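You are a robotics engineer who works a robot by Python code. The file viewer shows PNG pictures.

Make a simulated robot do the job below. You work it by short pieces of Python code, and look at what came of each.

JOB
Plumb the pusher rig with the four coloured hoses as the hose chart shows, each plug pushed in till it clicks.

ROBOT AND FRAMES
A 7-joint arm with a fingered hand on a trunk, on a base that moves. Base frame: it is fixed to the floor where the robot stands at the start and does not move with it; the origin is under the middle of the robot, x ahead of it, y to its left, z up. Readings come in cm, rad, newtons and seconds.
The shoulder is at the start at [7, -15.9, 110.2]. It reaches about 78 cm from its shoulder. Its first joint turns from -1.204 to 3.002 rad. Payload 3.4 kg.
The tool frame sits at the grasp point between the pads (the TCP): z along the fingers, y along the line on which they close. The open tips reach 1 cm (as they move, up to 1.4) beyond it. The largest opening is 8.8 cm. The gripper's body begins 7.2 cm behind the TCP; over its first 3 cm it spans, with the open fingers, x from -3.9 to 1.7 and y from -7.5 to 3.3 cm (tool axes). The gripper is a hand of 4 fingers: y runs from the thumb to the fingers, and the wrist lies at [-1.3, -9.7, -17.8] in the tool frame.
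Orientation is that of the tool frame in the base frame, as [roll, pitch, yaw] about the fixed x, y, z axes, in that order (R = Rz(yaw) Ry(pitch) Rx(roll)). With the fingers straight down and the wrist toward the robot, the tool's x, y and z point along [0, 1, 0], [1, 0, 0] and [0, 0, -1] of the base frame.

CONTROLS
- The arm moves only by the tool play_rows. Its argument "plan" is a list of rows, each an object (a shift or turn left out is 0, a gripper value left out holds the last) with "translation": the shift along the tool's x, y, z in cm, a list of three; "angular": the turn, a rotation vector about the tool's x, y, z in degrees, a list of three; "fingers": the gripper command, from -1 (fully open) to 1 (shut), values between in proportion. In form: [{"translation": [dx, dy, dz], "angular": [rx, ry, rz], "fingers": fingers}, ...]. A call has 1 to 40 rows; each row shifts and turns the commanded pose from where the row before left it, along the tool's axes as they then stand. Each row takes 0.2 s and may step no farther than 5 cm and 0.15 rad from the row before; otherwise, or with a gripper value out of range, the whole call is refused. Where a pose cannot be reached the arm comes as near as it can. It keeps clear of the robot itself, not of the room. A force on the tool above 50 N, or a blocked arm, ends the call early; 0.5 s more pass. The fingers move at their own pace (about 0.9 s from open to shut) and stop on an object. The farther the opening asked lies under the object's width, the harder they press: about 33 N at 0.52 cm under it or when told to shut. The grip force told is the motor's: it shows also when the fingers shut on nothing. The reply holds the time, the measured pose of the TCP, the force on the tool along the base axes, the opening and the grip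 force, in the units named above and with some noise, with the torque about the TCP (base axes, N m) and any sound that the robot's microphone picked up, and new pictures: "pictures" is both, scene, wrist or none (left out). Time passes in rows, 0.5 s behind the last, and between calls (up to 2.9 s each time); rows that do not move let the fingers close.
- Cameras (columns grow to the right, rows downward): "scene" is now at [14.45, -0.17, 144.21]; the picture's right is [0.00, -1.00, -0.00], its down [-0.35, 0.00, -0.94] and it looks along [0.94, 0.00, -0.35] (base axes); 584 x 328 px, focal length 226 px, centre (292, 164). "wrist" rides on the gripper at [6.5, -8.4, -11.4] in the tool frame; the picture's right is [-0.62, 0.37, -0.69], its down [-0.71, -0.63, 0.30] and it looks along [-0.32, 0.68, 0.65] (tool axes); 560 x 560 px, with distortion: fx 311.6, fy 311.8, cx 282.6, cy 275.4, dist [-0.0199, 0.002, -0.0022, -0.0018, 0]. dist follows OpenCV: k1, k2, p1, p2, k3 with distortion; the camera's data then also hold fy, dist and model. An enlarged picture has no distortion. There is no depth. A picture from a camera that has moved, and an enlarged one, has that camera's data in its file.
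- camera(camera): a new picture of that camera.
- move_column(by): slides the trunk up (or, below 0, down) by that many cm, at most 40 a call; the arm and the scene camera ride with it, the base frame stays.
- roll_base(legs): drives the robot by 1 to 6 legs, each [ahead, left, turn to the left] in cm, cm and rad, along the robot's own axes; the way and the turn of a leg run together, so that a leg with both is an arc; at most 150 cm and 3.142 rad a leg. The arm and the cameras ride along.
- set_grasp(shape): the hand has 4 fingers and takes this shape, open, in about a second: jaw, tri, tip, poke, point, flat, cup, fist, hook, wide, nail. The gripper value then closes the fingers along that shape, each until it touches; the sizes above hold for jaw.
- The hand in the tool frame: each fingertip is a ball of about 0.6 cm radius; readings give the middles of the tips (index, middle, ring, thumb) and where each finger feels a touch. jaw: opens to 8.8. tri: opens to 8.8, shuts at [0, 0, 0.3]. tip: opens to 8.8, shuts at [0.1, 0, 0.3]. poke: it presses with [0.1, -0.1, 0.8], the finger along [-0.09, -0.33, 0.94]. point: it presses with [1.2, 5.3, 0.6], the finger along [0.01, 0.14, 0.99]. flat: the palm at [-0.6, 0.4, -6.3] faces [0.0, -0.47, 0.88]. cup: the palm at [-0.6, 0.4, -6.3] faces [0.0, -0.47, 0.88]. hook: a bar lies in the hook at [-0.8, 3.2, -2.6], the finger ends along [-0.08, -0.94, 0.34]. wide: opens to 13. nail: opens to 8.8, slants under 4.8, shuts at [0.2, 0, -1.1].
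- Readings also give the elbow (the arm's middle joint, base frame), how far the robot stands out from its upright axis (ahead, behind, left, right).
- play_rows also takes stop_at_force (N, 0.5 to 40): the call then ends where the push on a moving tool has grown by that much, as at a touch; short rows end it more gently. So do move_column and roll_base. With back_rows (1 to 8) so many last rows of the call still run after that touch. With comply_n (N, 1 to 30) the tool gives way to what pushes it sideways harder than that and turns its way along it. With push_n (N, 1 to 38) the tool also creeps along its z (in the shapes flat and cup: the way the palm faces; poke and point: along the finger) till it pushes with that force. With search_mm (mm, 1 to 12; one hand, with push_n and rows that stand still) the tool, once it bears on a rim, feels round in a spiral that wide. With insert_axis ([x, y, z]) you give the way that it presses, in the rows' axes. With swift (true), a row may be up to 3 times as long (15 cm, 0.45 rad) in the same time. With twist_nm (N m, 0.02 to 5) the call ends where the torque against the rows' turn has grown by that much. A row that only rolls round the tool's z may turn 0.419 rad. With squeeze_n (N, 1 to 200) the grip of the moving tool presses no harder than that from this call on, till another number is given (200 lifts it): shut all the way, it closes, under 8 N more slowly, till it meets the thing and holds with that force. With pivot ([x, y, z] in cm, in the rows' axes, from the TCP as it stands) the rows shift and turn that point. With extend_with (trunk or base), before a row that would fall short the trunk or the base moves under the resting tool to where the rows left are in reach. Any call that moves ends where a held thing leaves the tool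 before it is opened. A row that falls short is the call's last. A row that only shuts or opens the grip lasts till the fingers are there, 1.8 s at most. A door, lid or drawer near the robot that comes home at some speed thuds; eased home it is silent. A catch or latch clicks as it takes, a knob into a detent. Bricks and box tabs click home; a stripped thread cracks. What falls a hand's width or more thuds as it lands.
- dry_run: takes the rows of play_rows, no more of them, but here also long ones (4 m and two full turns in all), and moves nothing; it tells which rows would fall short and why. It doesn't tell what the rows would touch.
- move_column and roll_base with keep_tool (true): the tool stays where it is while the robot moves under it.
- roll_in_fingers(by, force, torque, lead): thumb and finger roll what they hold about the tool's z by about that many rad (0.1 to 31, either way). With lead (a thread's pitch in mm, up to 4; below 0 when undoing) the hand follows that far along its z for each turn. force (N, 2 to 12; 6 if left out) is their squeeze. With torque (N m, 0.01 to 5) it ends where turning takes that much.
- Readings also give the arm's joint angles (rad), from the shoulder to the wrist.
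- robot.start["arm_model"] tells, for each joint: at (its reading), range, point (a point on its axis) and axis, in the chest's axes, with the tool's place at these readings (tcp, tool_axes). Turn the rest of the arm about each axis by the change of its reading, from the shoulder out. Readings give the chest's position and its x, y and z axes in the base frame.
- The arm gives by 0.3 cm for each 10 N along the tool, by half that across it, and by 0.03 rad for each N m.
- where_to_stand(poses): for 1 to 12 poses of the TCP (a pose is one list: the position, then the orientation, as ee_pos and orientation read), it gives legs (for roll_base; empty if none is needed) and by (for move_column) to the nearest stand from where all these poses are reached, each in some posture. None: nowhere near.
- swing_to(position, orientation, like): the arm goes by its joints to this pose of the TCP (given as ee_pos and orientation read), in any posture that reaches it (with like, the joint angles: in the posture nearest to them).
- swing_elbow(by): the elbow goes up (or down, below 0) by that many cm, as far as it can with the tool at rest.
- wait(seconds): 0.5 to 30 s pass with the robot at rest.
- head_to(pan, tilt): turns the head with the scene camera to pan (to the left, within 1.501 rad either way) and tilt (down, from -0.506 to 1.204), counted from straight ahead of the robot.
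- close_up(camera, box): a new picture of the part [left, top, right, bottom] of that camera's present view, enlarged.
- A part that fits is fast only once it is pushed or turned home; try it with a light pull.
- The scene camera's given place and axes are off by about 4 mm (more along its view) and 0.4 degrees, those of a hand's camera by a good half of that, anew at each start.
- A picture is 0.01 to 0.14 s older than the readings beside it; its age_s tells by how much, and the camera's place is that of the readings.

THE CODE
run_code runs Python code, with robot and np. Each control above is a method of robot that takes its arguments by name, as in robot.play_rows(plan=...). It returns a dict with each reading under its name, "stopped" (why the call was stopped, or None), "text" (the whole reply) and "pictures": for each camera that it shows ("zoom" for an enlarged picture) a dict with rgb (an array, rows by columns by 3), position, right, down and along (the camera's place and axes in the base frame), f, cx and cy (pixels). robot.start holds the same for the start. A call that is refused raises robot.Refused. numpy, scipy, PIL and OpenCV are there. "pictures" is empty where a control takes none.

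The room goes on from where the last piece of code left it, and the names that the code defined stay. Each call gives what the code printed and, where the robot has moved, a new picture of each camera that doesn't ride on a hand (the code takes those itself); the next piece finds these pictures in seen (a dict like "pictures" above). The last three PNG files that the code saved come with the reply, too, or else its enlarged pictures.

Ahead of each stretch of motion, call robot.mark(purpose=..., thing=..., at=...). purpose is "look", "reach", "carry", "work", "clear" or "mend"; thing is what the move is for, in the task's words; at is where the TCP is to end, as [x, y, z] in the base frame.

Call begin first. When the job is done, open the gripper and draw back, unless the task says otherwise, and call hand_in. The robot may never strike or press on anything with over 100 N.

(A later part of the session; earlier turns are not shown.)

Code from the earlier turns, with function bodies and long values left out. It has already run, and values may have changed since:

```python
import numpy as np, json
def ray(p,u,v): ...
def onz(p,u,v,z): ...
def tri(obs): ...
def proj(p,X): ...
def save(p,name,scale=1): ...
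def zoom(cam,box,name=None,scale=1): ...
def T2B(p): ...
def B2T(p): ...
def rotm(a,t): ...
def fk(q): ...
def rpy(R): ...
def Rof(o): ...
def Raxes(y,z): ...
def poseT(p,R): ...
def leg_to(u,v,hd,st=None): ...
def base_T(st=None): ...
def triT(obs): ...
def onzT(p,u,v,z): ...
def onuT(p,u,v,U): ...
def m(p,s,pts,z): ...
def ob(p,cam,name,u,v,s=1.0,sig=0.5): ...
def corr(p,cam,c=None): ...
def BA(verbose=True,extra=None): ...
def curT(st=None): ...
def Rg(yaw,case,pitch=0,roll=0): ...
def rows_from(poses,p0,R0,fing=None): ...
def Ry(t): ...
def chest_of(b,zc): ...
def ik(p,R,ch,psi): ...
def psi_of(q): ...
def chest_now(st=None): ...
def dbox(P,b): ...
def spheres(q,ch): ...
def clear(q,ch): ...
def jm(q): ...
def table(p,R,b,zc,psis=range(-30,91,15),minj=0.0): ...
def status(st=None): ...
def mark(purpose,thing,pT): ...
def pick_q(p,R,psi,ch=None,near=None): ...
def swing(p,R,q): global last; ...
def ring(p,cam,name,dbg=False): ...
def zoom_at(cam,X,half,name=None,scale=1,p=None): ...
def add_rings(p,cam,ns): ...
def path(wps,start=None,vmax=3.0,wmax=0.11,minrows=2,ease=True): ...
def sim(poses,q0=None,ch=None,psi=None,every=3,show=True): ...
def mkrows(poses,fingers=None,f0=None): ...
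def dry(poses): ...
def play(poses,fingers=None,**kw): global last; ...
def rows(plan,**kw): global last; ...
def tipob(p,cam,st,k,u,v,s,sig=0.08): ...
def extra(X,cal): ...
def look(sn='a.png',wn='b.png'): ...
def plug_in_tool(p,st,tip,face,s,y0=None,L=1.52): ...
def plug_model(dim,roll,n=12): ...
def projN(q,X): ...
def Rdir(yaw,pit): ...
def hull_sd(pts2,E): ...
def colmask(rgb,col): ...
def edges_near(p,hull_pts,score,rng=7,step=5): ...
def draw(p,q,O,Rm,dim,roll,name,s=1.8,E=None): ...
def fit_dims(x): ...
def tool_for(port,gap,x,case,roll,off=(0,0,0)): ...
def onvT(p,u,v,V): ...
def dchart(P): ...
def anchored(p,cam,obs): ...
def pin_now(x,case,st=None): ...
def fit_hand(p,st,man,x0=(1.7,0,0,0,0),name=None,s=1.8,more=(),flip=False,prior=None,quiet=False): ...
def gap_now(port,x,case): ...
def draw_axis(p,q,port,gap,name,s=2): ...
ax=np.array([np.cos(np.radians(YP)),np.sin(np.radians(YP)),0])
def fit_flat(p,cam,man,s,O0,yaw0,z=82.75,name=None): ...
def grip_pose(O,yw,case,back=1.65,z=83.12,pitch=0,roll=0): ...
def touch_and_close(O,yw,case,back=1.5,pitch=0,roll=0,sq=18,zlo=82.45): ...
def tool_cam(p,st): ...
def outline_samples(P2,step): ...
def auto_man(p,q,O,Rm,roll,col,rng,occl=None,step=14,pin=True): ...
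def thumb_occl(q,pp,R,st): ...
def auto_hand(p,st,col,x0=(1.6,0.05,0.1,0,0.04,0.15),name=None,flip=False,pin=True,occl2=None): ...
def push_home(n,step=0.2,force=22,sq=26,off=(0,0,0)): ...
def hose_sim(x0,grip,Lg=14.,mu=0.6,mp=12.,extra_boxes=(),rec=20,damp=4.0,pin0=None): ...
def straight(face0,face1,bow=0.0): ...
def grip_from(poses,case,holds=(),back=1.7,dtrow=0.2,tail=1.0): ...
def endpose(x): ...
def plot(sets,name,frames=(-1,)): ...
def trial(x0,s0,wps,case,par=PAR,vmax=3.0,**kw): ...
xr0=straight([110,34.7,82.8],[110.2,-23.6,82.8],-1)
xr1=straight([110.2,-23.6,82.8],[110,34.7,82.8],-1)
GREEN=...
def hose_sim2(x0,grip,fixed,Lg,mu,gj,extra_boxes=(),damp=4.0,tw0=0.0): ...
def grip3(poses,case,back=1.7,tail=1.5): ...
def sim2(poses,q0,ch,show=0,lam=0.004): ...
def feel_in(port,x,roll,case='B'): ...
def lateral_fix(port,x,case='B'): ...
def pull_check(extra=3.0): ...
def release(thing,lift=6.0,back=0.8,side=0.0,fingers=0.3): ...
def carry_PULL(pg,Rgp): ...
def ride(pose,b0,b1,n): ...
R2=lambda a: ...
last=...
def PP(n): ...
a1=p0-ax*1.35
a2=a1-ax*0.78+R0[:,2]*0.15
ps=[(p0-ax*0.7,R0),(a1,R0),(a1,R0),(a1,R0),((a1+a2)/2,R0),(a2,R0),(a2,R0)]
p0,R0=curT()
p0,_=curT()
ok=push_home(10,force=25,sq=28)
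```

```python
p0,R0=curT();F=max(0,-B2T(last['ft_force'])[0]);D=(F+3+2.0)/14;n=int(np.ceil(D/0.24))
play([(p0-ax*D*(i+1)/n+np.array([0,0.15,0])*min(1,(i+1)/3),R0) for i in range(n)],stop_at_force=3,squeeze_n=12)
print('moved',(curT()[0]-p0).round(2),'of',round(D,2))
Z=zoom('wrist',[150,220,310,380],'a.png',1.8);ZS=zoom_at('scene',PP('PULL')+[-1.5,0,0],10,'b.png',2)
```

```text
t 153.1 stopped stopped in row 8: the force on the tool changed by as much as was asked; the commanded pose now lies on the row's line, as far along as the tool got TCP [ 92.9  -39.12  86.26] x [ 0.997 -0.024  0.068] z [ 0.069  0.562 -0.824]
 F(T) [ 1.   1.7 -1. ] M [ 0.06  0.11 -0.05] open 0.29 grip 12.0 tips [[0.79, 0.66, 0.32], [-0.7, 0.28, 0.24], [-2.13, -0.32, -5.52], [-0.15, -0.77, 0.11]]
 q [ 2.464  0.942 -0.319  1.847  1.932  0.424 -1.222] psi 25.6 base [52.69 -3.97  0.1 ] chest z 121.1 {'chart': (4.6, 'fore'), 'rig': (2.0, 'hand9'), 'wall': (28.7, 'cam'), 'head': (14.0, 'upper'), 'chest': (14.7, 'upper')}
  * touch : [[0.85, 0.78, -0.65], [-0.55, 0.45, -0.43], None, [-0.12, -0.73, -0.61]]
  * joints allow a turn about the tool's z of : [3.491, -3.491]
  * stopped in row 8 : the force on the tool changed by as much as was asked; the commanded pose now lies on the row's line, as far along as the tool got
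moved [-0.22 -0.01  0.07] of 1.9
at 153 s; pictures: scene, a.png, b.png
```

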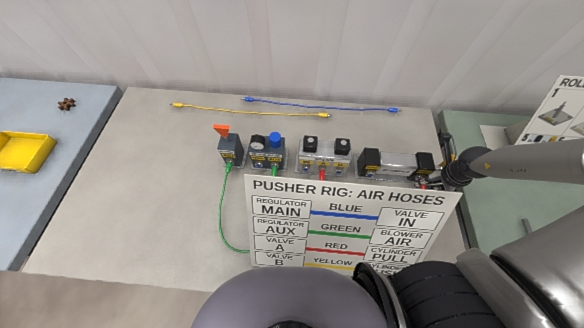

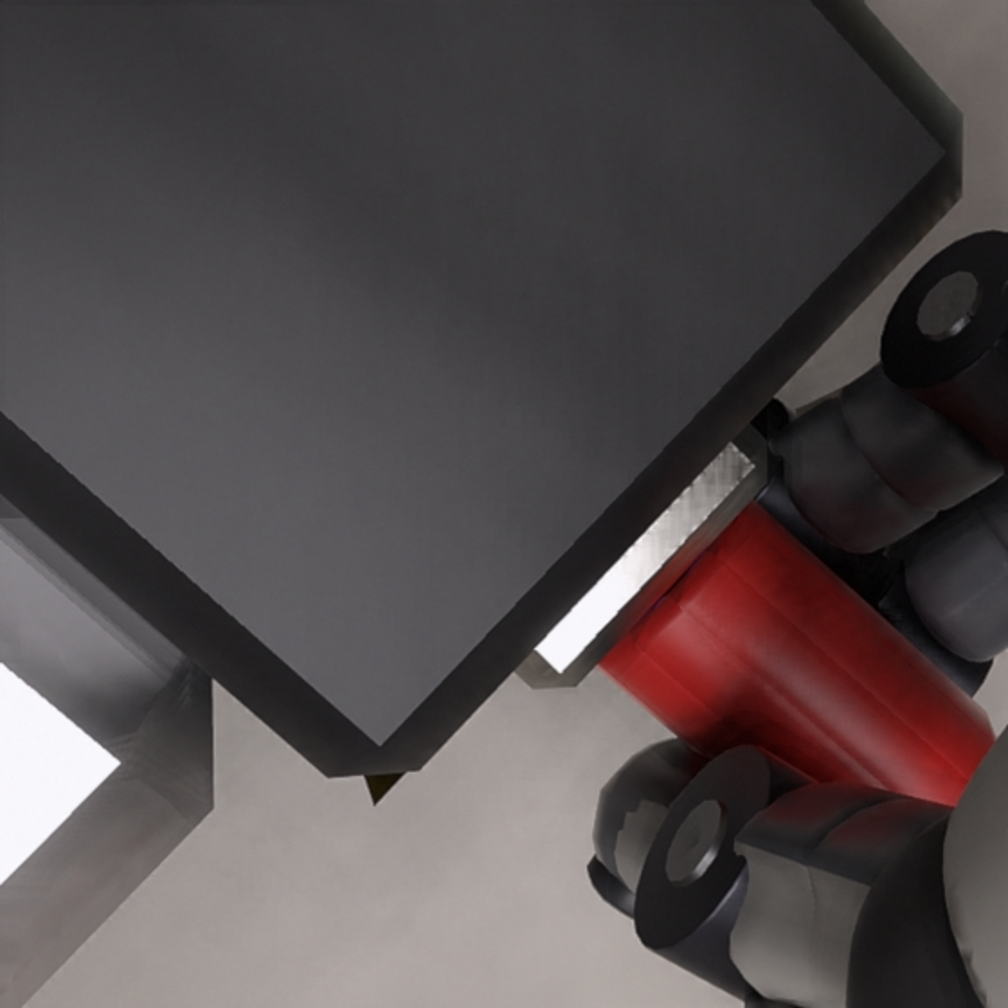

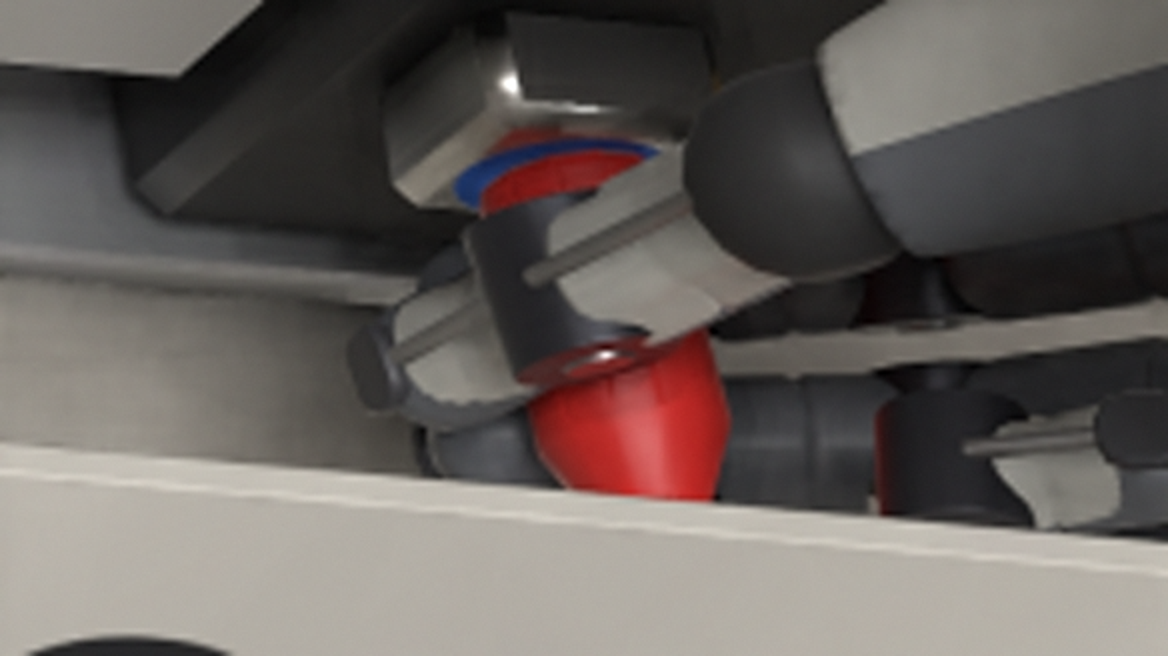

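```python
print(xr0[[0,-1]].round(1),xr1[[0,-1]].round(1))
ZY=zoom_at('scene',[118.7,45.5,82.75],7,'a.png',2);ZB=zoom_at('scene',[124.3,19.5,82.75],7,'b.png',2)
S=robot.camera(camera='scene')['pictures']['scene']
ZA=zoom('scene',[160,70,410,210],'c.png',2.6)
```

```text
[[110.   34.7  82.8]
 [110.2 -23.6  82.8]] [[110.2 -23.6  82.8]
 [110.   34.7  82.8]]
at 153 s; pictures: a.png, b.png, c.png
```

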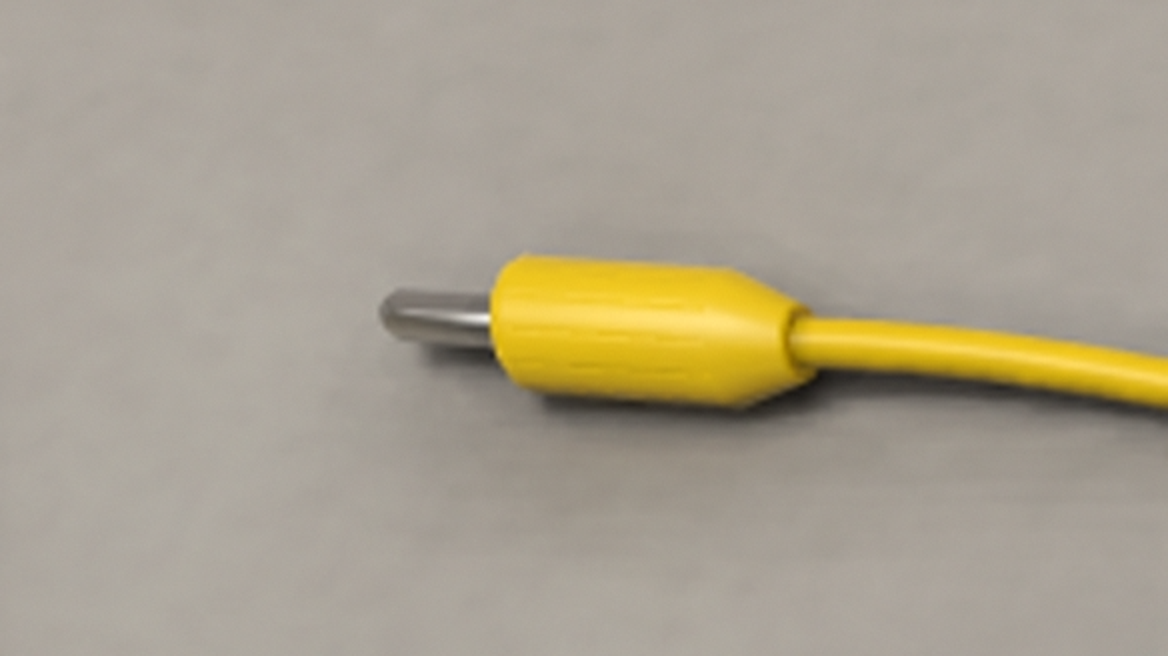

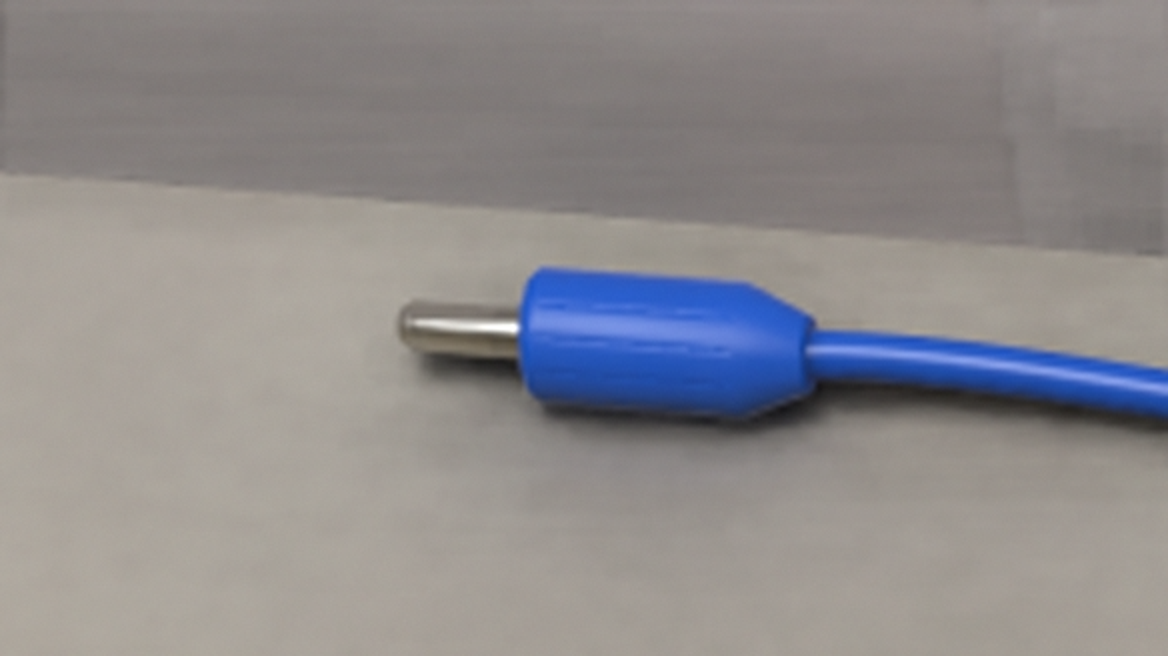

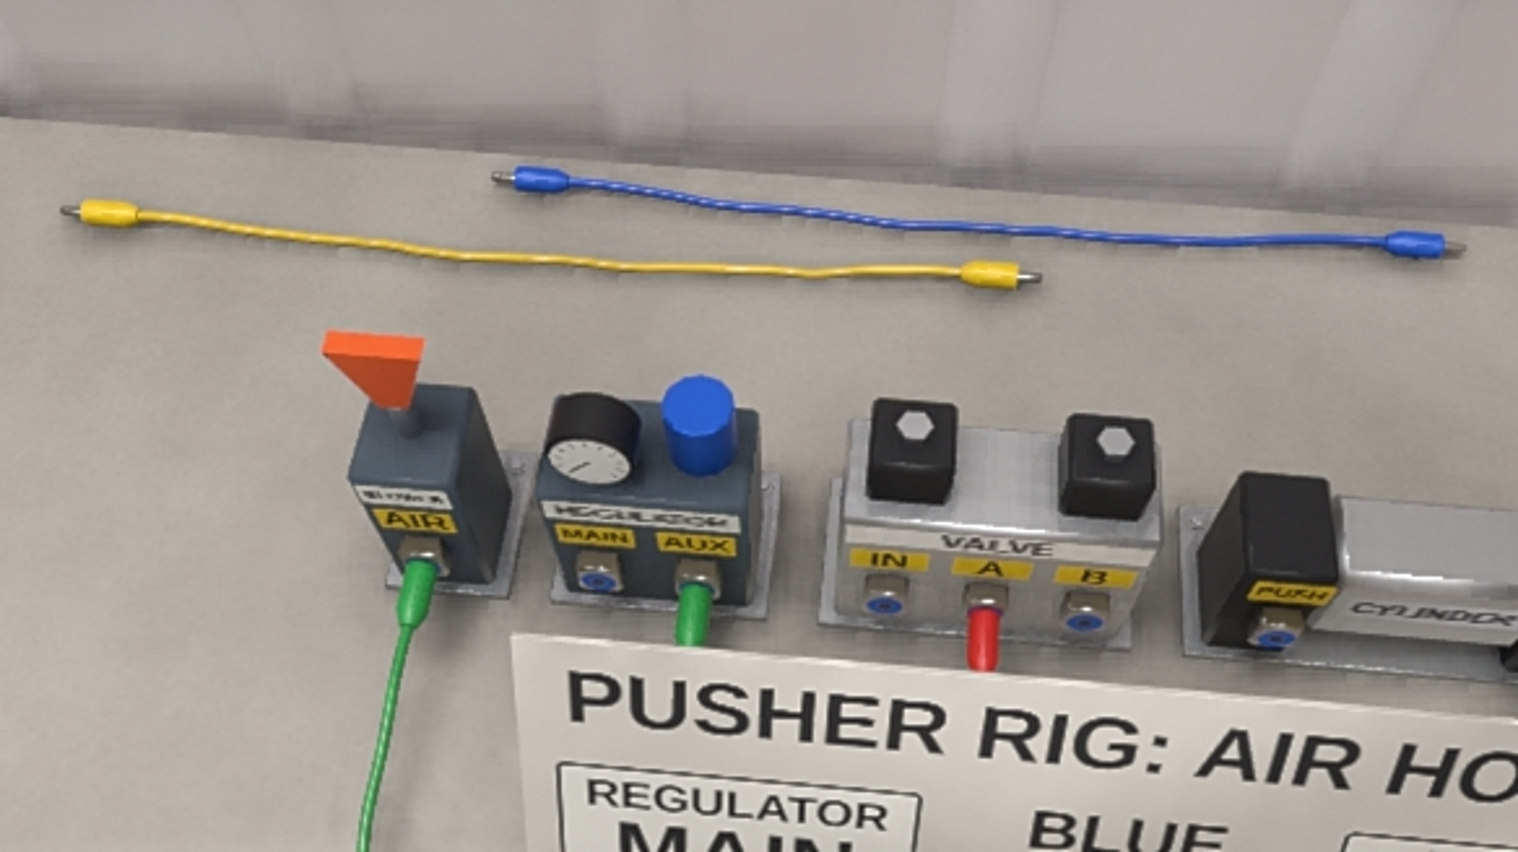

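```python
OY,ywY=fit_flat(ZY,'s',([(524,255),(600,259),(730,268),(775,288),(492,310),(497,355),(513,384),(600,396),(740,407),(780,392),(505,270)],[(380,315),(398,289),(450,291),(400,340),(450,344),(387,297)]),2,(118.7,46.4),92)
OB,ywB=fit_flat(ZB,'s',([(540,268),(620,274),(750,283),(785,300),(520,335),(524,380),(537,401),(620,408),(735,415),(780,402),(527,285)],[(397,323),(412,299),(480,304),(414,351),(480,356),(402,307)]),2,(124.2,20.3),90)
Wall1=zoom('scene',[120,0,420,168]);Wall1f=robot.camera(camera='scene')['pictures']['scene']
qa=corr(ZA,'s')
ypts=[(140,214),(200,222),(260,232),(320,239),(380,245),(450,255),(520,259),(590,262),(640,268),(720,270),(810,274),(880,270),(955,272)]
yl=np.array([onzT(qa,u/2.6,v/2.6,82.3) for u,v in ypts]);print(yl[:,:2].round(1).tolist())
bpts=[(575,182),(640,190),(700,202),(760,208),(830,215),(900,225),(970,227),(1050,232),(1130,238),(1210,242),(1300,240),(1380,241)]
bl=np.array([onzT(qa,u/2.6,v/2.6,82.3) for u,v in bpts]);print(bl[:,:2].round(1).tolist())
print(onzT(qa,1017/2.6,276/2.6,82.75),onzT(qa,1443/2.6,246/2.6,82.75))
pgY,RY=grip_pose(OY,ywY,'B',back=1.7,z=82.95);pgB,RB=grip_pose(OB,ywB,'B',back=1.7,z=82.95)
xt=np.array([1.7,0,0.1,0.02,0.04,0])
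def best(p,R,b,zc,psis=range(-15,50,5)):
    ch=chest_of((b[0],b[1],np.radians(b[2])),zc);o=[(jm(q),ps,q) for ps in psis for q in ik(np.array(p,float),R,ch,np.radians(ps)) if q[5]>0]
    return max(o,key=lambda t:t[0]) if o else (-1,None,None)
for zc in (121,116):
  for b in [(48.6,27.9,30),(52,28,30),(52,28,22),(52,24,22),(53,20,22),(53,24,15),(53,28,15),(53,20,30),(53,16,30),(53,16,22)]:
    r=[best(p,R,b,zc)[0] for p,R in [(pgY,RY),tool_for('B',3,xt,'B',20),grip_pose((98,29),35,'B'),tool_for('PUSH',3,xt,'B',20),(pgB,RB),tool_for('IN',3,xt,'B',10),tool_for('MAIN',3,xt,'B',22)]]
    print(zc,b,np.round(r,2))
```

```text
cost 2.6 face [118.68  46.23] yaw 90.9
cost 0.7 face [124.14  20.08] yaw 90.5
[[119.3, 43.2], [119.0, 39.3], [118.6, 35.3], [118.4, 31.5], [118.3, 27.7], [118.0, 23.2], [118.1, 18.8], [118.3, 14.5], [118.2, 11.3], [118.5, 6.4], [118.7, 0.9], [119.5, -3.4], [119.8, -8.0]]
[[124.6, 16.5], [124.4, 12.3], [123.8, 8.3], [123.7, 4.5], [123.6, 0.0], [123.2, -4.4], [123.5, -8.8], [123.6, -13.8], [123.6, -18.8], [123.8, -23.8], [124.5, -29.4], [124.9, -34.4]]
[119.49624588 -11.77018974  82.75      ] [124.52011742 -38.0262094   82.75      ]
121 (48.6, 27.9, 30) [0.5  0.51 0.63 0.63 0.48 0.45 0.28]
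121 (52, 28, 30) [0.72 0.45 0.52 0.57 1.   0.35 0.16]
121 (52, 28, 22) [0.48 0.55 0.61 0.62 0.85 0.36 0.2 ]
121 (52, 24, 22) [-1.    0.55  0.66  0.58  0.84  0.29  0.19]
121 (53, 20, 22) [-1.    0.44  0.53  0.53  0.88  0.21  0.16]
121 (53, 24, 15) [-1.    0.56  0.5   0.65  0.77  0.29  0.21]
121 (53, 28, 15) [0.26 0.62 0.62 0.69 0.8  0.35 0.21]
121 (53, 20, 30) [0.31 0.44 0.7  0.45 1.03 0.18 0.1 ]
121 (53, 16, 30) [-1.    0.34  0.59  0.42  0.97  0.14  0.12]
121 (53, 16, 22) [-1.    0.34  0.42  0.52  0.79  0.18  0.19]
116 (48.6, 27.9, 30) [0.7  0.38 0.52 0.5  0.59 0.38 0.2 ]
116 (52, 28, 30) [0.77 0.3  0.41 0.44 1.01 0.27 0.08]
116 (52, 28, 22) [0.55 0.42 0.5  0.5  0.87 0.28 0.12]
116 (52, 24, 22) [0.38 0.41 0.61 0.46 0.96 0.21 0.11]
116 (53, 20, 22) [-1.    0.37  0.58  0.4   0.98  0.12  0.08]
116 (53, 24, 15) [-1.    0.48  0.55  0.53  0.88  0.2   0.13]
116 (53, 28, 15) [0.36 0.49 0.55 0.57 0.84 0.27 0.13]
116 (53, 20, 30) [0.5  0.26 0.59 0.3  1.17 0.09 0.02]
116 (53, 16, 30) [-1.    0.26  0.64  0.27  1.09  0.05  0.04]
116 (53, 16, 22) [-1.    0.27  0.47  0.39  0.88  0.09  0.11]
at 153 s; pictures: 341_zoom.png
```

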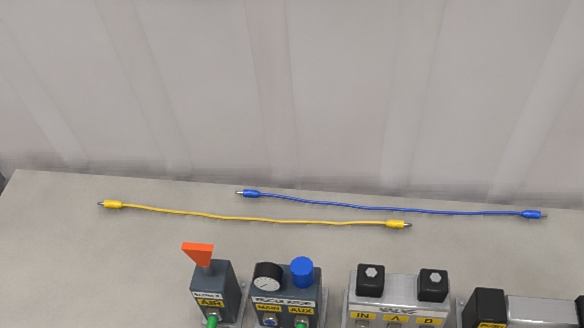

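```python
xy0=straight(np.array([118.68,46.23,82.8]),np.array([119.5,-11.8,82.8]),bow=-0.9)
s0=(pgY,RY);tail=[((89.5,20,96),Rg(6,'B',-4,10)),((90.3,6,93.5),Rg(1,'B',-5,15)),((90.3,-9,92.5),Rg(0,'B',-4,19)),tool_for('B',3.0,xt,'B',20,(0,0,0.3))]
cands={'A':[(pgY+[-0.5,0,5],RY),((111,54,100),Rg(85,'B',15)),((99,58,108),Rg(70,'B',18)),((89,45,104),Rg(38,'B',8,3))]+tail,
'B':[(pgY+[-0.5,0,5],RY),((108,52,98),Rg(80,'B',12)),((93,52,102),Rg(60,'B',10)),((87,38,100),Rg(28,'B',4,3))]+tail,
'C':[(pgY+[-0.5,0,5],RY),((112,52,104),Rg(86,'B',20)),((101,57,117),Rg(76,'B',28)),((89,52,119),Rg(58,'B',26)),((87,38,106),Rg(30,'B',10,3))]+tail}
outs={}
for k,w in cands.items():
    print(k);outs[k]=trial(xy0,s0,w,'B',extra_boxes=GREEN)
plot([outs['A'][0][-1],outs['B'][0][-1]],'a.png');plot([outs['C'][0][-1],outs['C'][0][len(outs['C'][0])//2]],'b.png')
```

```text
A
42 rows
[[101.0, 31.0, 83.0, 60.0, 4.0], [109.0, 29.0, 83.0, 28.0, 2.0], [116.0, 21.0, 83.0, -21.0, 3.0], [110.0, 25.0, 83.0, 11.0, 2.0], [110.0, 34.0, 83.0, 9.0, 4.0], [106.0, 34.0, 83.0, 43.0, 2.0], [114.0, 20.0, 83.0, -21.0, 3.0], [114.0, 18.0, 83.0, -25.0, 2.0], [97.0, 33.0, 83.0, 68.0, 1.0], [99.0, 31.0, 83.0, 67.0, 3.0], [109.0, 32.0, 83.0, 1.0, 4.0], [111.0, 21.0, 83.0, -27.0, 3.0]]
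B
39 rows
[[115.0, 18.0, 83.0, -26.0, 3.0], [114.0, 15.0, 83.0, -32.0, 2.0], [116.0, 13.0, 83.0, -41.0, 3.0], [115.0, 12.0, 83.0, -44.0, 2.0], [110.0, 34.0, 83.0, 9.0, 4.0], [106.0, 34.0, 83.0, 43.0, 3.0], [114.0, 15.0, 83.0, -33.0, 3.0], [114.0, 13.0, 83.0, -37.0, 2.0], [62.0, 36.0, 83.0, 136.0, 3.0], [100.0, 31.0, 83.0, 66.0, 3.0], [112.0, 26.0, 83.0, -16.0, 4.0], [113.0, 13.0, 83.0, -36.0, 3.0]]
C
47 rows
[[103.0, 37.0, 83.0, 58.0, 3.0], [109.0, 29.0, 83.0, -1.0, 2.0], [110.0, 27.0, 83.0, -17.0, 3.0], [110.0, 26.0, 83.0, -21.0, 2.0], [95.0, 33.0, 83.0, 78.0, 3.0], [69.0, 29.0, 83.0, 136.0, 2.0], [109.0, 28.0, 83.0, -3.0, 4.0], [109.0, 24.0, 83.0, -13.0, 3.0], [94.0, 34.0, 83.0, 76.0, 2.0], [101.0, 32.0, 83.0, 61.0, 0.0], [101.0, 37.0, 83.0, 20.0, 4.0], [106.0, 27.0, 83.0, -11.0, 3.0]]
at 153 s; pictures: a.png, b.png
```

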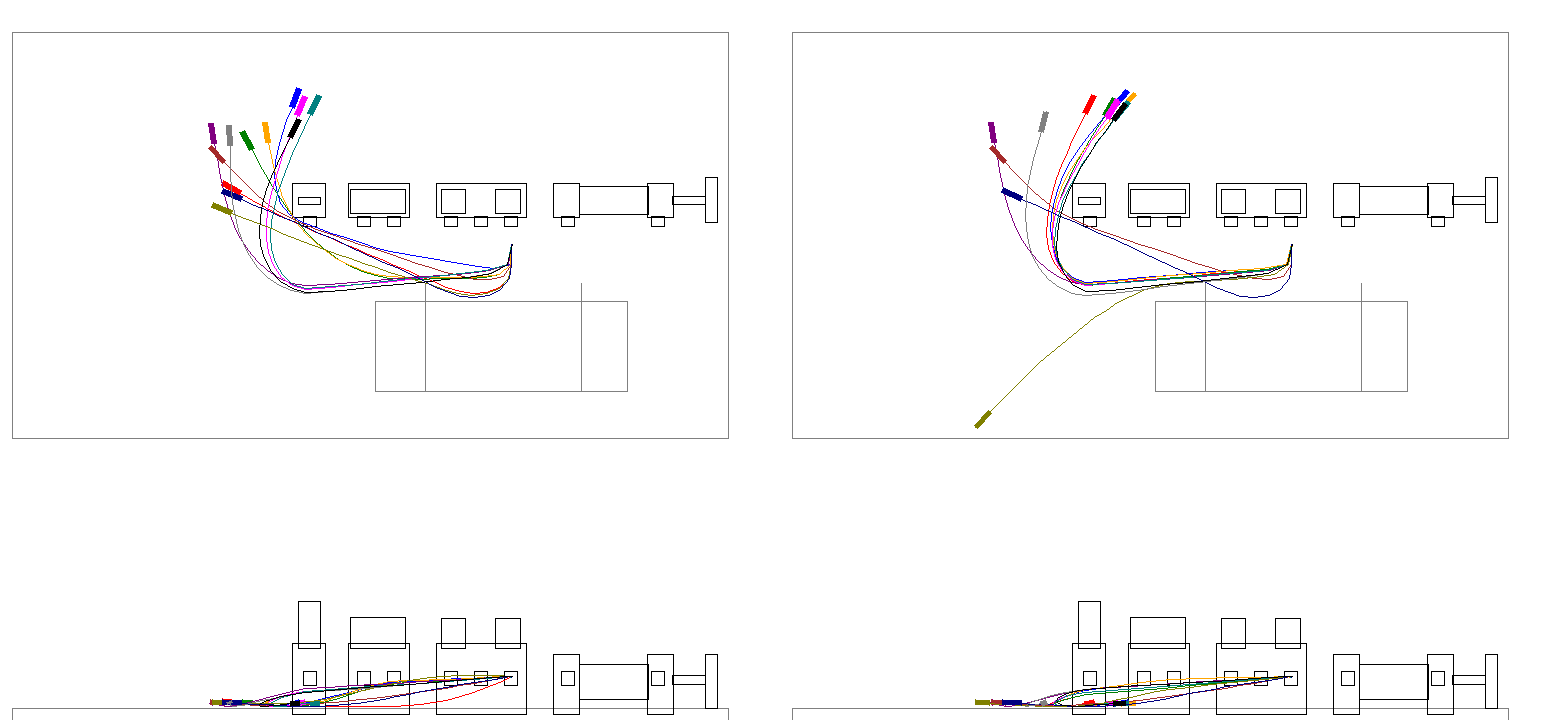

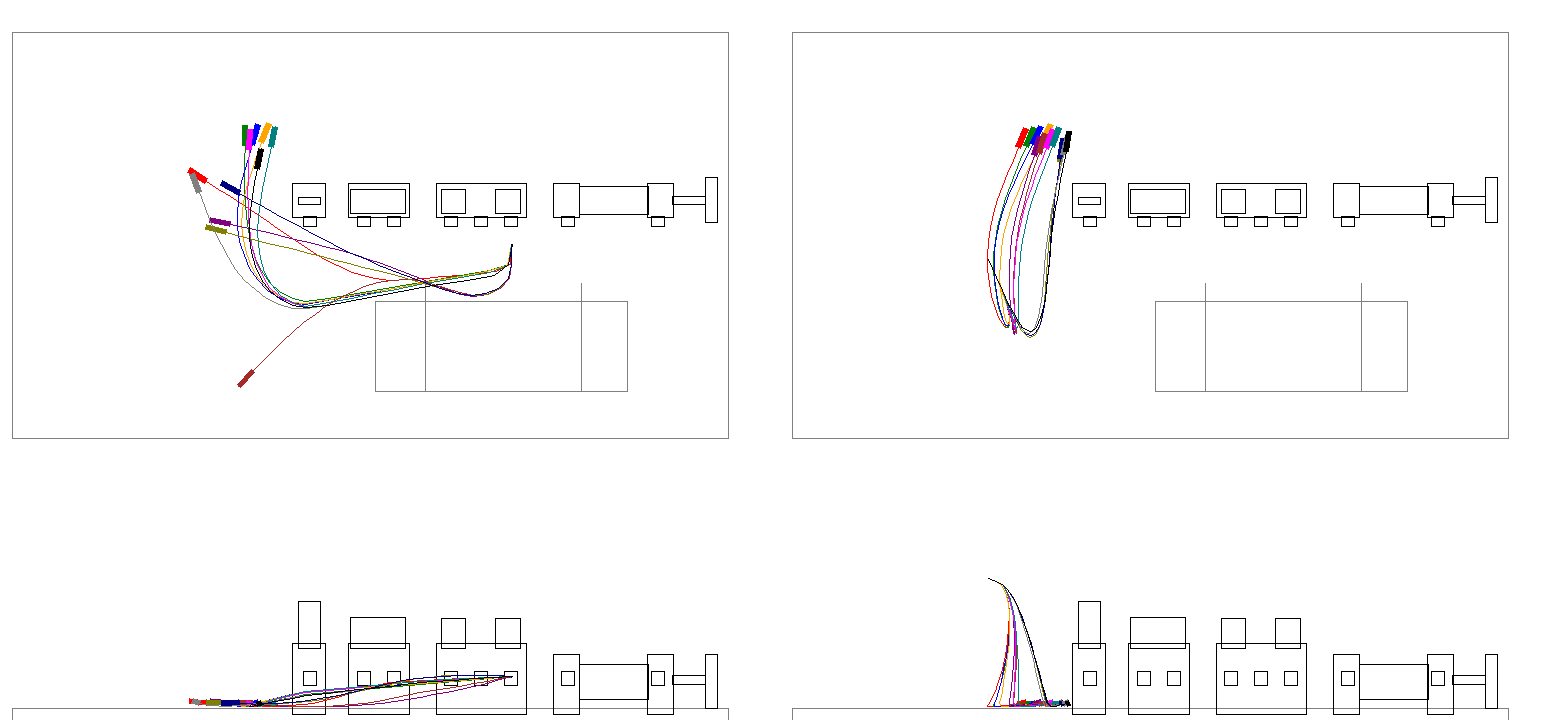

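```python
wC=[(pgY+[-0.5,0,5],RY),((112,52,104),Rg(86,'B',20)),((101,57,119),Rg(78,'B',30)),((89,53,122),Rg(60,'B',29)),((87.5,39,108),Rg(30,'B',11,3))]+tail
def brief(w): return {k:w[k] for k in w if k in('chart','jm','fail','rig','head','-step')}
def seqY(b,zc=121,psi0=10,show=0):
    ch=chest_of((b[0],b[1],np.radians(b[2])),zc)
    c=[q for q in ik(pgY,RY,ch,np.radians(psi0)) if q[5]>0]
    if not c: print(b,'no pick');return
    q=c[0];print(b,'pick',q.round(2))
    ps=path(wC,start=(pgY,RY))+[tool_for('B',g,xt,'B',20) for g in (2,1,-0.3)]
    qs,w=sim2(ps,q,ch,lam=0.02,show=show);print('   carry',brief(w),'minq6',None if qs is None else round(min(x[5] for x in qs),2))
    if qs is None: return
    p2,R2_=grip_pose((101,30),30,'B')
    ps=path([((91.5,-16,91),Rg(3,'B',-3,18)),((90.8,-2,94.5),Rg(5,'B',-6,14)),((90.6,12,95),Rg(9,'B',-8,6)),((92.3,26,93),Rg(18,'B',-3,2)),(p2+[0,0,2],R2_),(p2,R2_)],start=ps[-1])
    qs,w=sim2(ps,qs[-1],ch,lam=0.02,show=show);print('   back',brief(w))
    if qs is None: return
    for roll in (20,):
        ps=path([(p2+[-0.5,0,4],R2_),((92,26,95),Rg(18,'B',-2,3)),((90.6,10,96),Rg(6,'B',-7,8)),((90.8,-8,95.5),Rg(1,'B',-6,14)),((90.6,-21,93),Rg(0,'B',-4,roll)),tool_for('PUSH',3.0,xt,'B',roll,(0,0,0.3))],start=(p2,R2_))+[tool_for('PUSH',g,xt,'B',roll) for g in (2,1,-0.3)]
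        qs2,w=sim2(ps,qs[-1],ch,lam=0.02,show=show);print('   2nd',brief(w),None if qs2 is None else qs2[-1].round(2))
for b in [(48.6,27.9,30),(50,28,26),(50,29,22),(52,28,22),(52,29,26)]: seqY(b)
```

```text
(48.6, 27.9, 30) pick [ 1.47  0.07  0.17  0.53  2.22  0.48 -2.03]
   carry {'chart': (2.0, 'fore', 46), 'rig': (1.3, 'hand4', 49), 'head': (-1.5, 'upper', 17), 'jm': (0.0, 1, 17), '-step': (-0.17, '', 18)} minq6 0.29
   back {'chart': (4.8, 'fore', 0), 'rig': (1.9, 'hand4', 0), 'head': (8.4, 'upper', 14), 'jm': (0.15, 1, 1), '-step': (-0.12, '', 4)}
   2nd {'chart': (1.6, 'fore', 24), 'rig': (1.2, 'hand9', 27), 'head': (9.3, 'upper', 5), 'jm': (0.0, 1, 21), '-step': (-0.21, '', 19)} [ 2.86  1.25 -1.22  1.13  2.69  0.56 -2.19]
(50, 28, 26) pick [ 1.49 -0.02  0.16  0.56  2.18  0.48 -1.98]
   carry {'chart': (2.0, 'fore', 46), 'rig': (1.3, 'hand4', 49), 'head': (-2.3, 'upper', 17), 'jm': (0.0, 1, 17), '-step': (-0.16, '', 18)} minq6 0.3
   back {'chart': (4.8, 'fore', 0), 'rig': (2.0, 'hand4', 0), 'head': (7.7, 'upper', 14), 'jm': (0.13, 2, 16), '-step': (-0.12, '', 4)}
   2nd {'chart': (1.6, 'fore', 24), 'rig': (1.2, 'hand9', 27), 'head': (9.4, 'upper', 5), 'jm': (0.0, 1, 20), '-step': (-0.17, '', 20)} [ 2.77  1.21 -1.09  1.21  2.59  0.53 -2.12]
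(50, 29, 22) pick [ 1.42 -0.09  0.15  0.42  2.29  0.53 -2.11]
   carry {'chart': (1.9, 'fore', 46), 'rig': (1.3, 'hand4', 49), 'head': (-2.8, 'upper', 17), 'jm': (0.0, 1, 17), '-step': (-0.16, '', 0)} minq6 0.31
   back {'chart': (4.6, 'fore', 0), 'rig': (2.0, 'hand4', 0), 'head': (7.5, 'upper', 14), 'jm': (0.11, 2, 16), '-step': (-0.13, '', 5)}
   2nd {'chart': (1.3, 'fore', 24), 'rig': (1.2, 'hand9', 27), 'head': (9.6, 'upper', 5), 'jm': (0.03, 1, 21), '-step': (-0.15, '', 18)} [ 2.67  1.22 -0.89  1.17  2.46  0.58 -2.05]
(52, 28, 22) pick [ 1.53 -0.1   0.16  0.66  2.09  0.47 -1.86]
   carry {'chart': (2.1, 'fore', 46), 'rig': (1.3, 'hand4', 49), 'head': (-0.6, 'upper', 17), 'jm': (0.05, 1, 18), '-step': (-0.16, '', 42)} minq6 0.29
   back {'chart': (4.9, 'fore', 0), 'rig': (2.0, 'hand4', 0), 'head': (7.1, 'upper', 14), 'jm': (0.11, 2, 16), '-step': (-0.13, '', 5)}
   2nd {'chart': (1.7, 'fore', 24), 'rig': (1.2, 'hand9', 27), 'head': (9.8, 'upper', 4), 'jm': (0.0, 1, 21), '-step': (-0.17, '', 20)} [ 2.71  1.15 -1.    1.3   2.52  0.48 -2.06]
(52, 29, 26) pick [ 1.62  0.01  0.16  0.85  1.89  0.41 -1.66]
   carry {'chart': (2.1, 'fore', 46), 'rig': (1.3, 'hand4', 49), 'head': (0.8, 'upper', 17), 'jm': (0.02, 1, 43), '-step': (-0.17, '', 35)} minq6 0.27
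   back {'chart': (4.9, 'fore', 0), 'rig': (2.0, 'hand4', 0), 'head': (7.0, 'upper', 14), 'jm': (0.07, 2, 17), '-step': (-0.14, '', 8)}
   2nd {'chart': (1.8, 'fore', 24), 'rig': (1.2, 'hand9', 27), 'head': (8.6, 'upper', 5), 'jm': (0.0, 1, 19), '-step': (-0.21, '', 20)} [ 2.84  1.2  -1.2   1.23  2.66  0.49 -2.2 ]
at 153 s; pictures: none, as the robot has not moved
```

```python
b=(50,28.5,28);chY=chest_of((b[0],b[1],np.radians(b[2])),121)
C2={'D':[(pgY+[-0.5,0,5],RY),((112,54,100),Rg(86,'B',20)),((101,61,111),Rg(78,'B',30,-8)),((89,57,115),Rg(62,'B',30,-5)),((87.5,41,105),Rg(32,'B',11,0))]+tail,
'E':[(pgY+[-0.5,0,5],RY),((112,54,100),Rg(86,'B',20)),((100,61,108),Rg(78,'B',28,-12)),((87,59,111),Rg(62,'B',30,-10)),((86.5,41,103),Rg(32,'B',11,0))]+tail,
'F':[(pgY+[-0.5,0,5],RY),((112,54,102),Rg(86,'B',22,-5)),((102,60,116),Rg(80,'B',36,-15)),((90,56,120),Rg(64,'B',38,-12)),((87.5,40,107),Rg(32,'B',14,0))]+tail}
for psi0 in (10,25):
  q=[q for q in ik(pgY,RY,chY,np.radians(psi0)) if q[5]>0][0]
  for k,wv in C2.items():
    ps=path(wv,start=(pgY,RY));qs,w=sim2(ps,q,chY,lam=0.02);print(psi0,k,len(ps),brief(w),None if qs is None else (round(min(x[5] for x in qs),2),round(min(x[1] for x in qs),2)))
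GREEN2=[([90.7,17.6,86.2],[94.2,19,87.7]),([84,15,82],[90.7,21,86.0]),([78,15,82],[84,21,84.3]),([90.7,3.6,86.2],[94.2,5,87.7]),([84,1,82],[90.7,7,86.0])]
for k,wv in C2.items():
    print(k);outs[k]=trial(xy0,s0,wv,'B')
print('red check');trial(xr0,grip_pose(xr0[0],90,'B'),[(grip_pose(xr0[0],90,'B')[0]+[0,0,6],Rg(90,'B')),((107,47,106),Rg(88,'B',20)),((101,56,123),Rg(80,'B',32)),((88,53,127),Rg(62,'B',32)),((87,39,110),Rg(30,'B',12,3)),((89,20,96),Rg(6,'B',0,10)),((90,8,93),Rg(1,'B',-2,15)),((90.2,-4,91.5),Rg(0,'B',-3,19)),tool_for('A',0,xt,'B',20)],'B',extra_boxes=GREEN)
plot([outs['D'][0][-1],outs['E'][0][-1]],'a.png')
```

```text
10 D 46 {'chart': (2.0, 'fore', 45), 'rig': (3.3, 'cam', 45), 'head': (0.3, 'upper', 16), 'jm': (0.02, 1, 41), '-step': (-0.16, '', 34)} (np.float64(0.27), np.float64(-0.36))
10 E 46 {'chart': (2.1, 'fore', 45), 'rig': (3.3, 'cam', 45), 'head': (1.3, 'upper', 16), 'jm': (0.0, 2, 12), '-step': (-0.21, '', 10)} (np.float64(0.23), np.float64(-0.4))
10 F 47 {'chart': (2.0, 'fore', 46), 'rig': (3.3, 'cam', 46), 'head': (1.0, 'upper', 16), 'jm': (0.0, 2, 8), '-step': (-0.81, '', 9)} (np.float64(0.02), np.float64(-0.4))
25 D 46 {'chart': (2.0, 'fore', 45), 'rig': (3.3, 'cam', 45), 'head': (4.9, 'upper', 17), 'jm': (0.03, 1, 41), '-step': (-0.17, '', 33)} (np.float64(0.29), np.float64(-0.08))
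25 E 46 {'chart': (2.0, 'fore', 45), 'rig': (3.3, 'cam', 45), 'head': (5.7, 'upper', 17), 'jm': (0.03, 1, 36), '-step': (-0.19, '', 33)} (np.float64(0.29), np.float64(-0.18))
25 F 47 {'chart': (2.0, 'fore', 46), 'rig': (3.3, 'cam', 46), 'head': (4.1, 'upper', 17), 'jm': (0.04, 1, 42), '-step': (-0.18, '', 35)} (np.float64(0.29), np.float64(-0.01))
D
47 rows
[[99.0, 32.0, 83.0, 69.0, 4.0], [109.0, 31.0, 83.0, 25.0, 2.0], [110.0, 29.0, 83.0, 21.0, 3.0], [111.0, 27.0, 83.0, 13.0, 2.0], [95.0, 33.0, 83.0, 77.0, 3.0], [105.0, 32.0, 83.0, 45.0, 2.0], [107.0, 31.0, 83.0, 36.0, 3.0], [110.0, 28.0, 83.0, 14.0, 3.0], [94.0, 33.0, 83.0, 78.0, 4.0], [100.0, 31.0, 83.0, 65.0, 3.0], [100.0, 31.0, 83.0, 65.0, 4.0], [110.0, 24.0, 83.0, 7.0, 5.0]]
E
47 rows
[[99.0, 32.0, 83.0, 68.0, 4.0], [109.0, 31.0, 83.0, 25.0, 2.0], [110.0, 29.0, 83.0, 18.0, 3.0], [112.0, 27.0, 83.0, 10.0, 2.0], [95.0, 33.0, 83.0, 78.0, 3.0], [105.0, 32.0, 83.0, 45.0, 2.0], [107.0, 31.0, 83.0, 38.0, 4.0], [110.0, 28.0, 83.0, 14.0, 3.0], [95.0, 33.0, 83.0, 75.0, 4.0], [100.0, 31.0, 83.0, 64.0, 3.0], [99.0, 31.0, 83.0, 67.0, 4.0], [110.0, 25.0, 83.0, 10.0, 4.0]]
F
48 rows
[[98.0, 32.0, 83.0, 70.0, 4.0], [108.0, 32.0, 83.0, 33.0, 2.0], [108.0, 31.0, 83.0, 30.0, 3.0], [110.0, 30.0, 83.0, 23.0, 2.0], [95.0, 33.0, 83.0, 78.0, 3.0], [105.0, 32.0, 83.0, 45.0, 2.0], [106.0, 31.0, 83.0, 40.0, 3.0], [110.0, 28.0, 83.0, 12.0, 3.0], [93.0, 33.0, 83.0, 79.0, 4.0], [99.0, 31.0, 83.0, 66.0, 3.0], [100.0, 31.0, 83.0, 65.0, 4.0], [110.0, 25.0, 83.0, 11.0, 4.0]]
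red check
50 rows
[[94.0, 41.0, 83.0, 72.0, 3.0], [102.0, 34.0, 83.0, 31.0, 2.0], [103.0, 32.0, 83.0, 4.0, 3.0], [103.0, 30.0, 83.0, -7.0, 2.0], [88.0, 39.0, 83.0, 82.0, 4.0], [97.0, 37.0, 83.0, 66.0, 2.0], [101.0, 37.0, 83.0, 24.0, 3.0], [102.0, 29.0, 83.0, -0.0, 2.0], [82.0, 39.0, 83.0, 93.0, 4.0], [91.0, 39.0, 83.0, 77.0, 3.0], [92.0, 42.0, 83.0, 42.0, 4.0], [97.0, 35.0, 83.0, 21.0, 4.0]]
at 153 s; pictures: a.png
```

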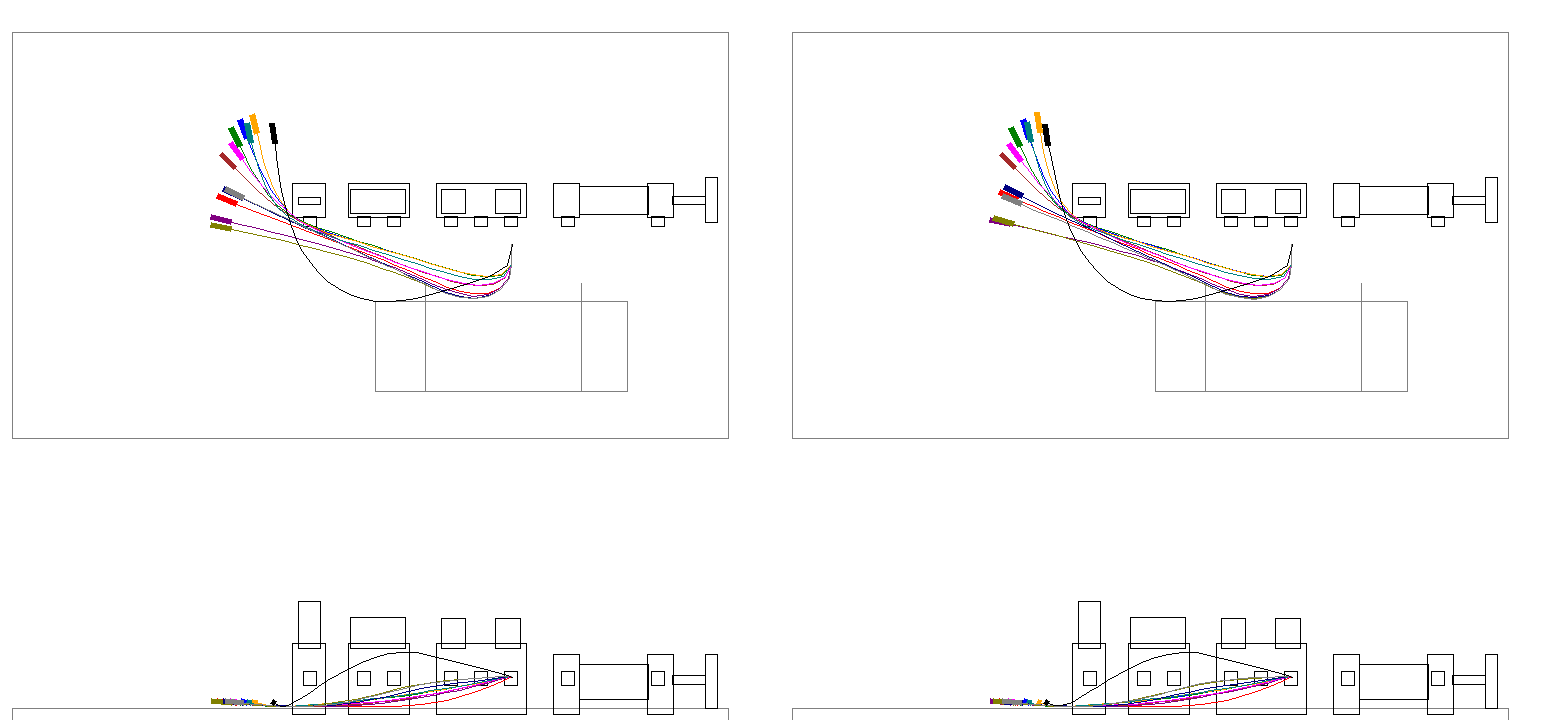

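```python
print(last['stands out'],robot.start.get('stands out'))
q0=np.array(last['joint angles']);ch=chest_now();b0=base_T();b1=np.array([49.6,28.2,np.radians(28)])
p0,R0=curT();up=p0-R0[:,2]*5;up[0]=p0[0]-1.0
wps=[(up,R0),((95,-38,100),Rg(8,'B',4,22)),((110,-22,104),Rg(45,'B',5,5))]
ps=[(p0,R0)]*2+path(wps,vmax=3.6);qs,w=sim2(ps,q0,ch,lam=0.02,show=2);print(len(ps),w)
rd=ride(ps[-1],b0,b1,15);print([tuple(r[0].round(0).tolist()) for r in rd[::2]],np.degrees(np.arctan2(rd[-1][1][1,0],rd[-1][1][0,0])))
ps2=path([(pgY+[-1,-1.5,8],Rg(88,'B')),(pgY+[0,0,1.9],RY),(pgY,RY)],start=rd[-1],vmax=3.6);qs2,w=sim2(ps2,qs[-1],chest_of(b1,121),lam=0.02,show=2);print(len(ps2),w)
```

```text
[44.3, 24.8, 26.5, 47.2] [49.5, 22.5, 22.2, 47.9]
   1 [ 92.9 -39.1  86.3] [ 2.46  0.94 -0.32  1.84  1.94  0.42 -1.23] psi 25 jm (0.5, 1) chart (4.7, 'fore') rig (2.0, 'hand8')
   3 [ 91.9 -41.9  90.2] [ 2.72  0.95 -0.5   1.86  2.05  0.52 -1.42] psi 28 jm (0.24, 1) chart (7.3, 'fore') rig (2.1, 'hand9')
   5 [ 93.3 -40.1  97. ] [ 2.8   0.68 -0.49  1.99  2.12  0.54 -1.39] psi 21 jm (0.17, 1) chart (8.2, 'hand3') rig (7.1, 'hand9')
   7 [ 96.  -36.8 100.7] [ 2.78  0.49 -0.38  2.03  2.12  0.55 -1.34] psi 16 jm (0.19, 1) chart (9.7, 'hand3') rig (10.8, 'hand9')
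   9 [ 99.5 -33.  102.4] [ 2.73  0.37 -0.25  2.02  2.09  0.52 -1.35] psi 13 jm (0.24, 1) chart (12.8, 'hand3') rig (12.8, 'hand9')
   11 [104.  -28.1 103.6] [ 2.64  0.26 -0.12  1.94  2.07  0.51 -1.36] psi 10 jm (0.32, 1) chart (16.7, 'hand3') rig (12.9, 'hand8')
   13 [108.8 -23.2 104. ] [ 2.53  0.17  0.    1.79  2.05  0.53 -1.4 ] psi 8 jm (0.43, 1) chart (18.4, 'upper') rig (11.8, 'hand8')
   14 [110. -22. 104.] [ 2.5   0.15  0.03  1.75  2.05  0.54 -1.42] psi 8 jm (0.46, 1) chart (18.3, 'upper') rig (12.0, 'hand8')
15 {'chart': (4.7, 'fore', 0), 'rig': (2.0, 'hand8', 0), 'wall': (15.5, 'hand9', 14), 'head': (10.1, 'upper', 12), 'chest': (9.6, 'upper', 14), 'jm': (0.17, 1, 5), '-step': (-0.15, '', 3)}
[(110.0, -21.0, 104.0), (111.0, -17.0, 104.0), (112.0, -8.0, 104.0), (112.0, 3.0, 104.0), (112.0, 14.0, 104.0), (111.0, 24.0, 104.0), (110.0, 31.0, 104.0), (109.0, 34.0, 104.0)] 67.09773893268732
   1 [112.5  36.9 101. ] [ 2.32  0.13  0.07  1.55  2.05  0.52 -1.5 ] psi 8 jm (0.53, 2) chart (19.0, 'upper') rig (17.9, 'hand1')
   3 [115.8  40.7  95.9] [ 2.08  0.08  0.1   1.28  2.04  0.49 -1.62] psi 7 jm (0.49, 2) chart (18.2, 'upper') rig (20.2, 'hand3')
   5 [117.8  43.3  90.3] [ 1.83  0.07  0.16  1.    1.99  0.47 -1.74] psi 10 jm (0.48, 2) chart (16.8, 'upper') rig (17.7, 'fore')
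   7 [118.7  44.5  84.3] [ 1.57  0.07  0.25  0.69  2.01  0.48 -1.88] psi 15 jm (0.47, 2) chart (15.2, 'upper') rig (13.9, 'fore')
   8 [118.7  44.5  83. ] [ 1.5   0.07  0.27  0.62  2.01  0.49 -1.91] psi 16 jm (0.47, 2) chart (14.8, 'upper') rig (12.9, 'fore')
9 {'chart': (14.8, 'upper', 8), 'rig': (12.9, 'fore', 8), 'wall': (5.8, 'hand9', 7), 'head': (11.0, 'upper', 0), 'chest': (8.3, 'upper', 8), 'jm': (0.47, 2, 7), '-step': (-0.18, '', 6)}
at 153 s; pictures: none, as the robot has not moved
```

```python
p0,R0=curT();up=p0-R0[:,2]*3.5;up[0]=p0[0]-0.9
wps=[(up,R0),((93,-40,96),Rg(3,'B',4,27)),((99,-33.5,102.5),Rg(18,'B',4,16)),((110,-22,104),Rg(45,'B',5,5))]
ps=[(p0,R0)]*2+path(wps,vmax=3.5);qs,w=sim2(ps,q0,ch,lam=0.02);print(len(ps),w)
mark('clear','red hose plug at cylinder PULL',wps[-1][0])
play(ps,fingers=0.27)
ZS=zoom_at('scene',PP('PULL')+[-1.5,0,0],10);draw_axis(ZS,corr(ZS,'s'),'PULL',0,'a.png');S,W=look('b.png','c.png')
```

```text
15 {'chart': (4.7, 'fore', 0), 'rig': (2.0, 'hand8', 0), 'wall': (15.5, 'hand9', 14), 'head': (10.7, 'upper', 11), 'chest': (10.0, 'upper', 14), 'jm': (0.17, 1, 6), '-step': (-0.13, '', 4)}
t 157.4 stopped None TCP [109.7  -22.02 104.44] x [0.712 0.697 0.085] z [ 0.003  0.117 -0.993]
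 F(T) [-1.   0.1  0.2] M [-0.02 -0.01 -0.04] open 3.2 grip 0.0 tips [[0.76, 2.19, 0.43], [-0.72, 2.23, 0.29], [-2.11, -0.54, -4.65], [0.07, -2.33, 0.22]]
 q [ 2.512  0.257  0.124  1.759  1.899  0.646 -1.34 ] psi 16.0 base [52.68 -3.97  0.1 ] chest z 121.01 {'chart': (18.3, 'upper'), 'rig': (12.2, 'hand8'), 'wall': (15.8, 'hand9'), 'head': (11.1, 'upper'), 'chest': (10.4, 'upper')}
  * joints allow a turn about the tool's z of : [1.92, -1.222]
at 157 s; pictures: scene, a.png, b.png, c.png
```

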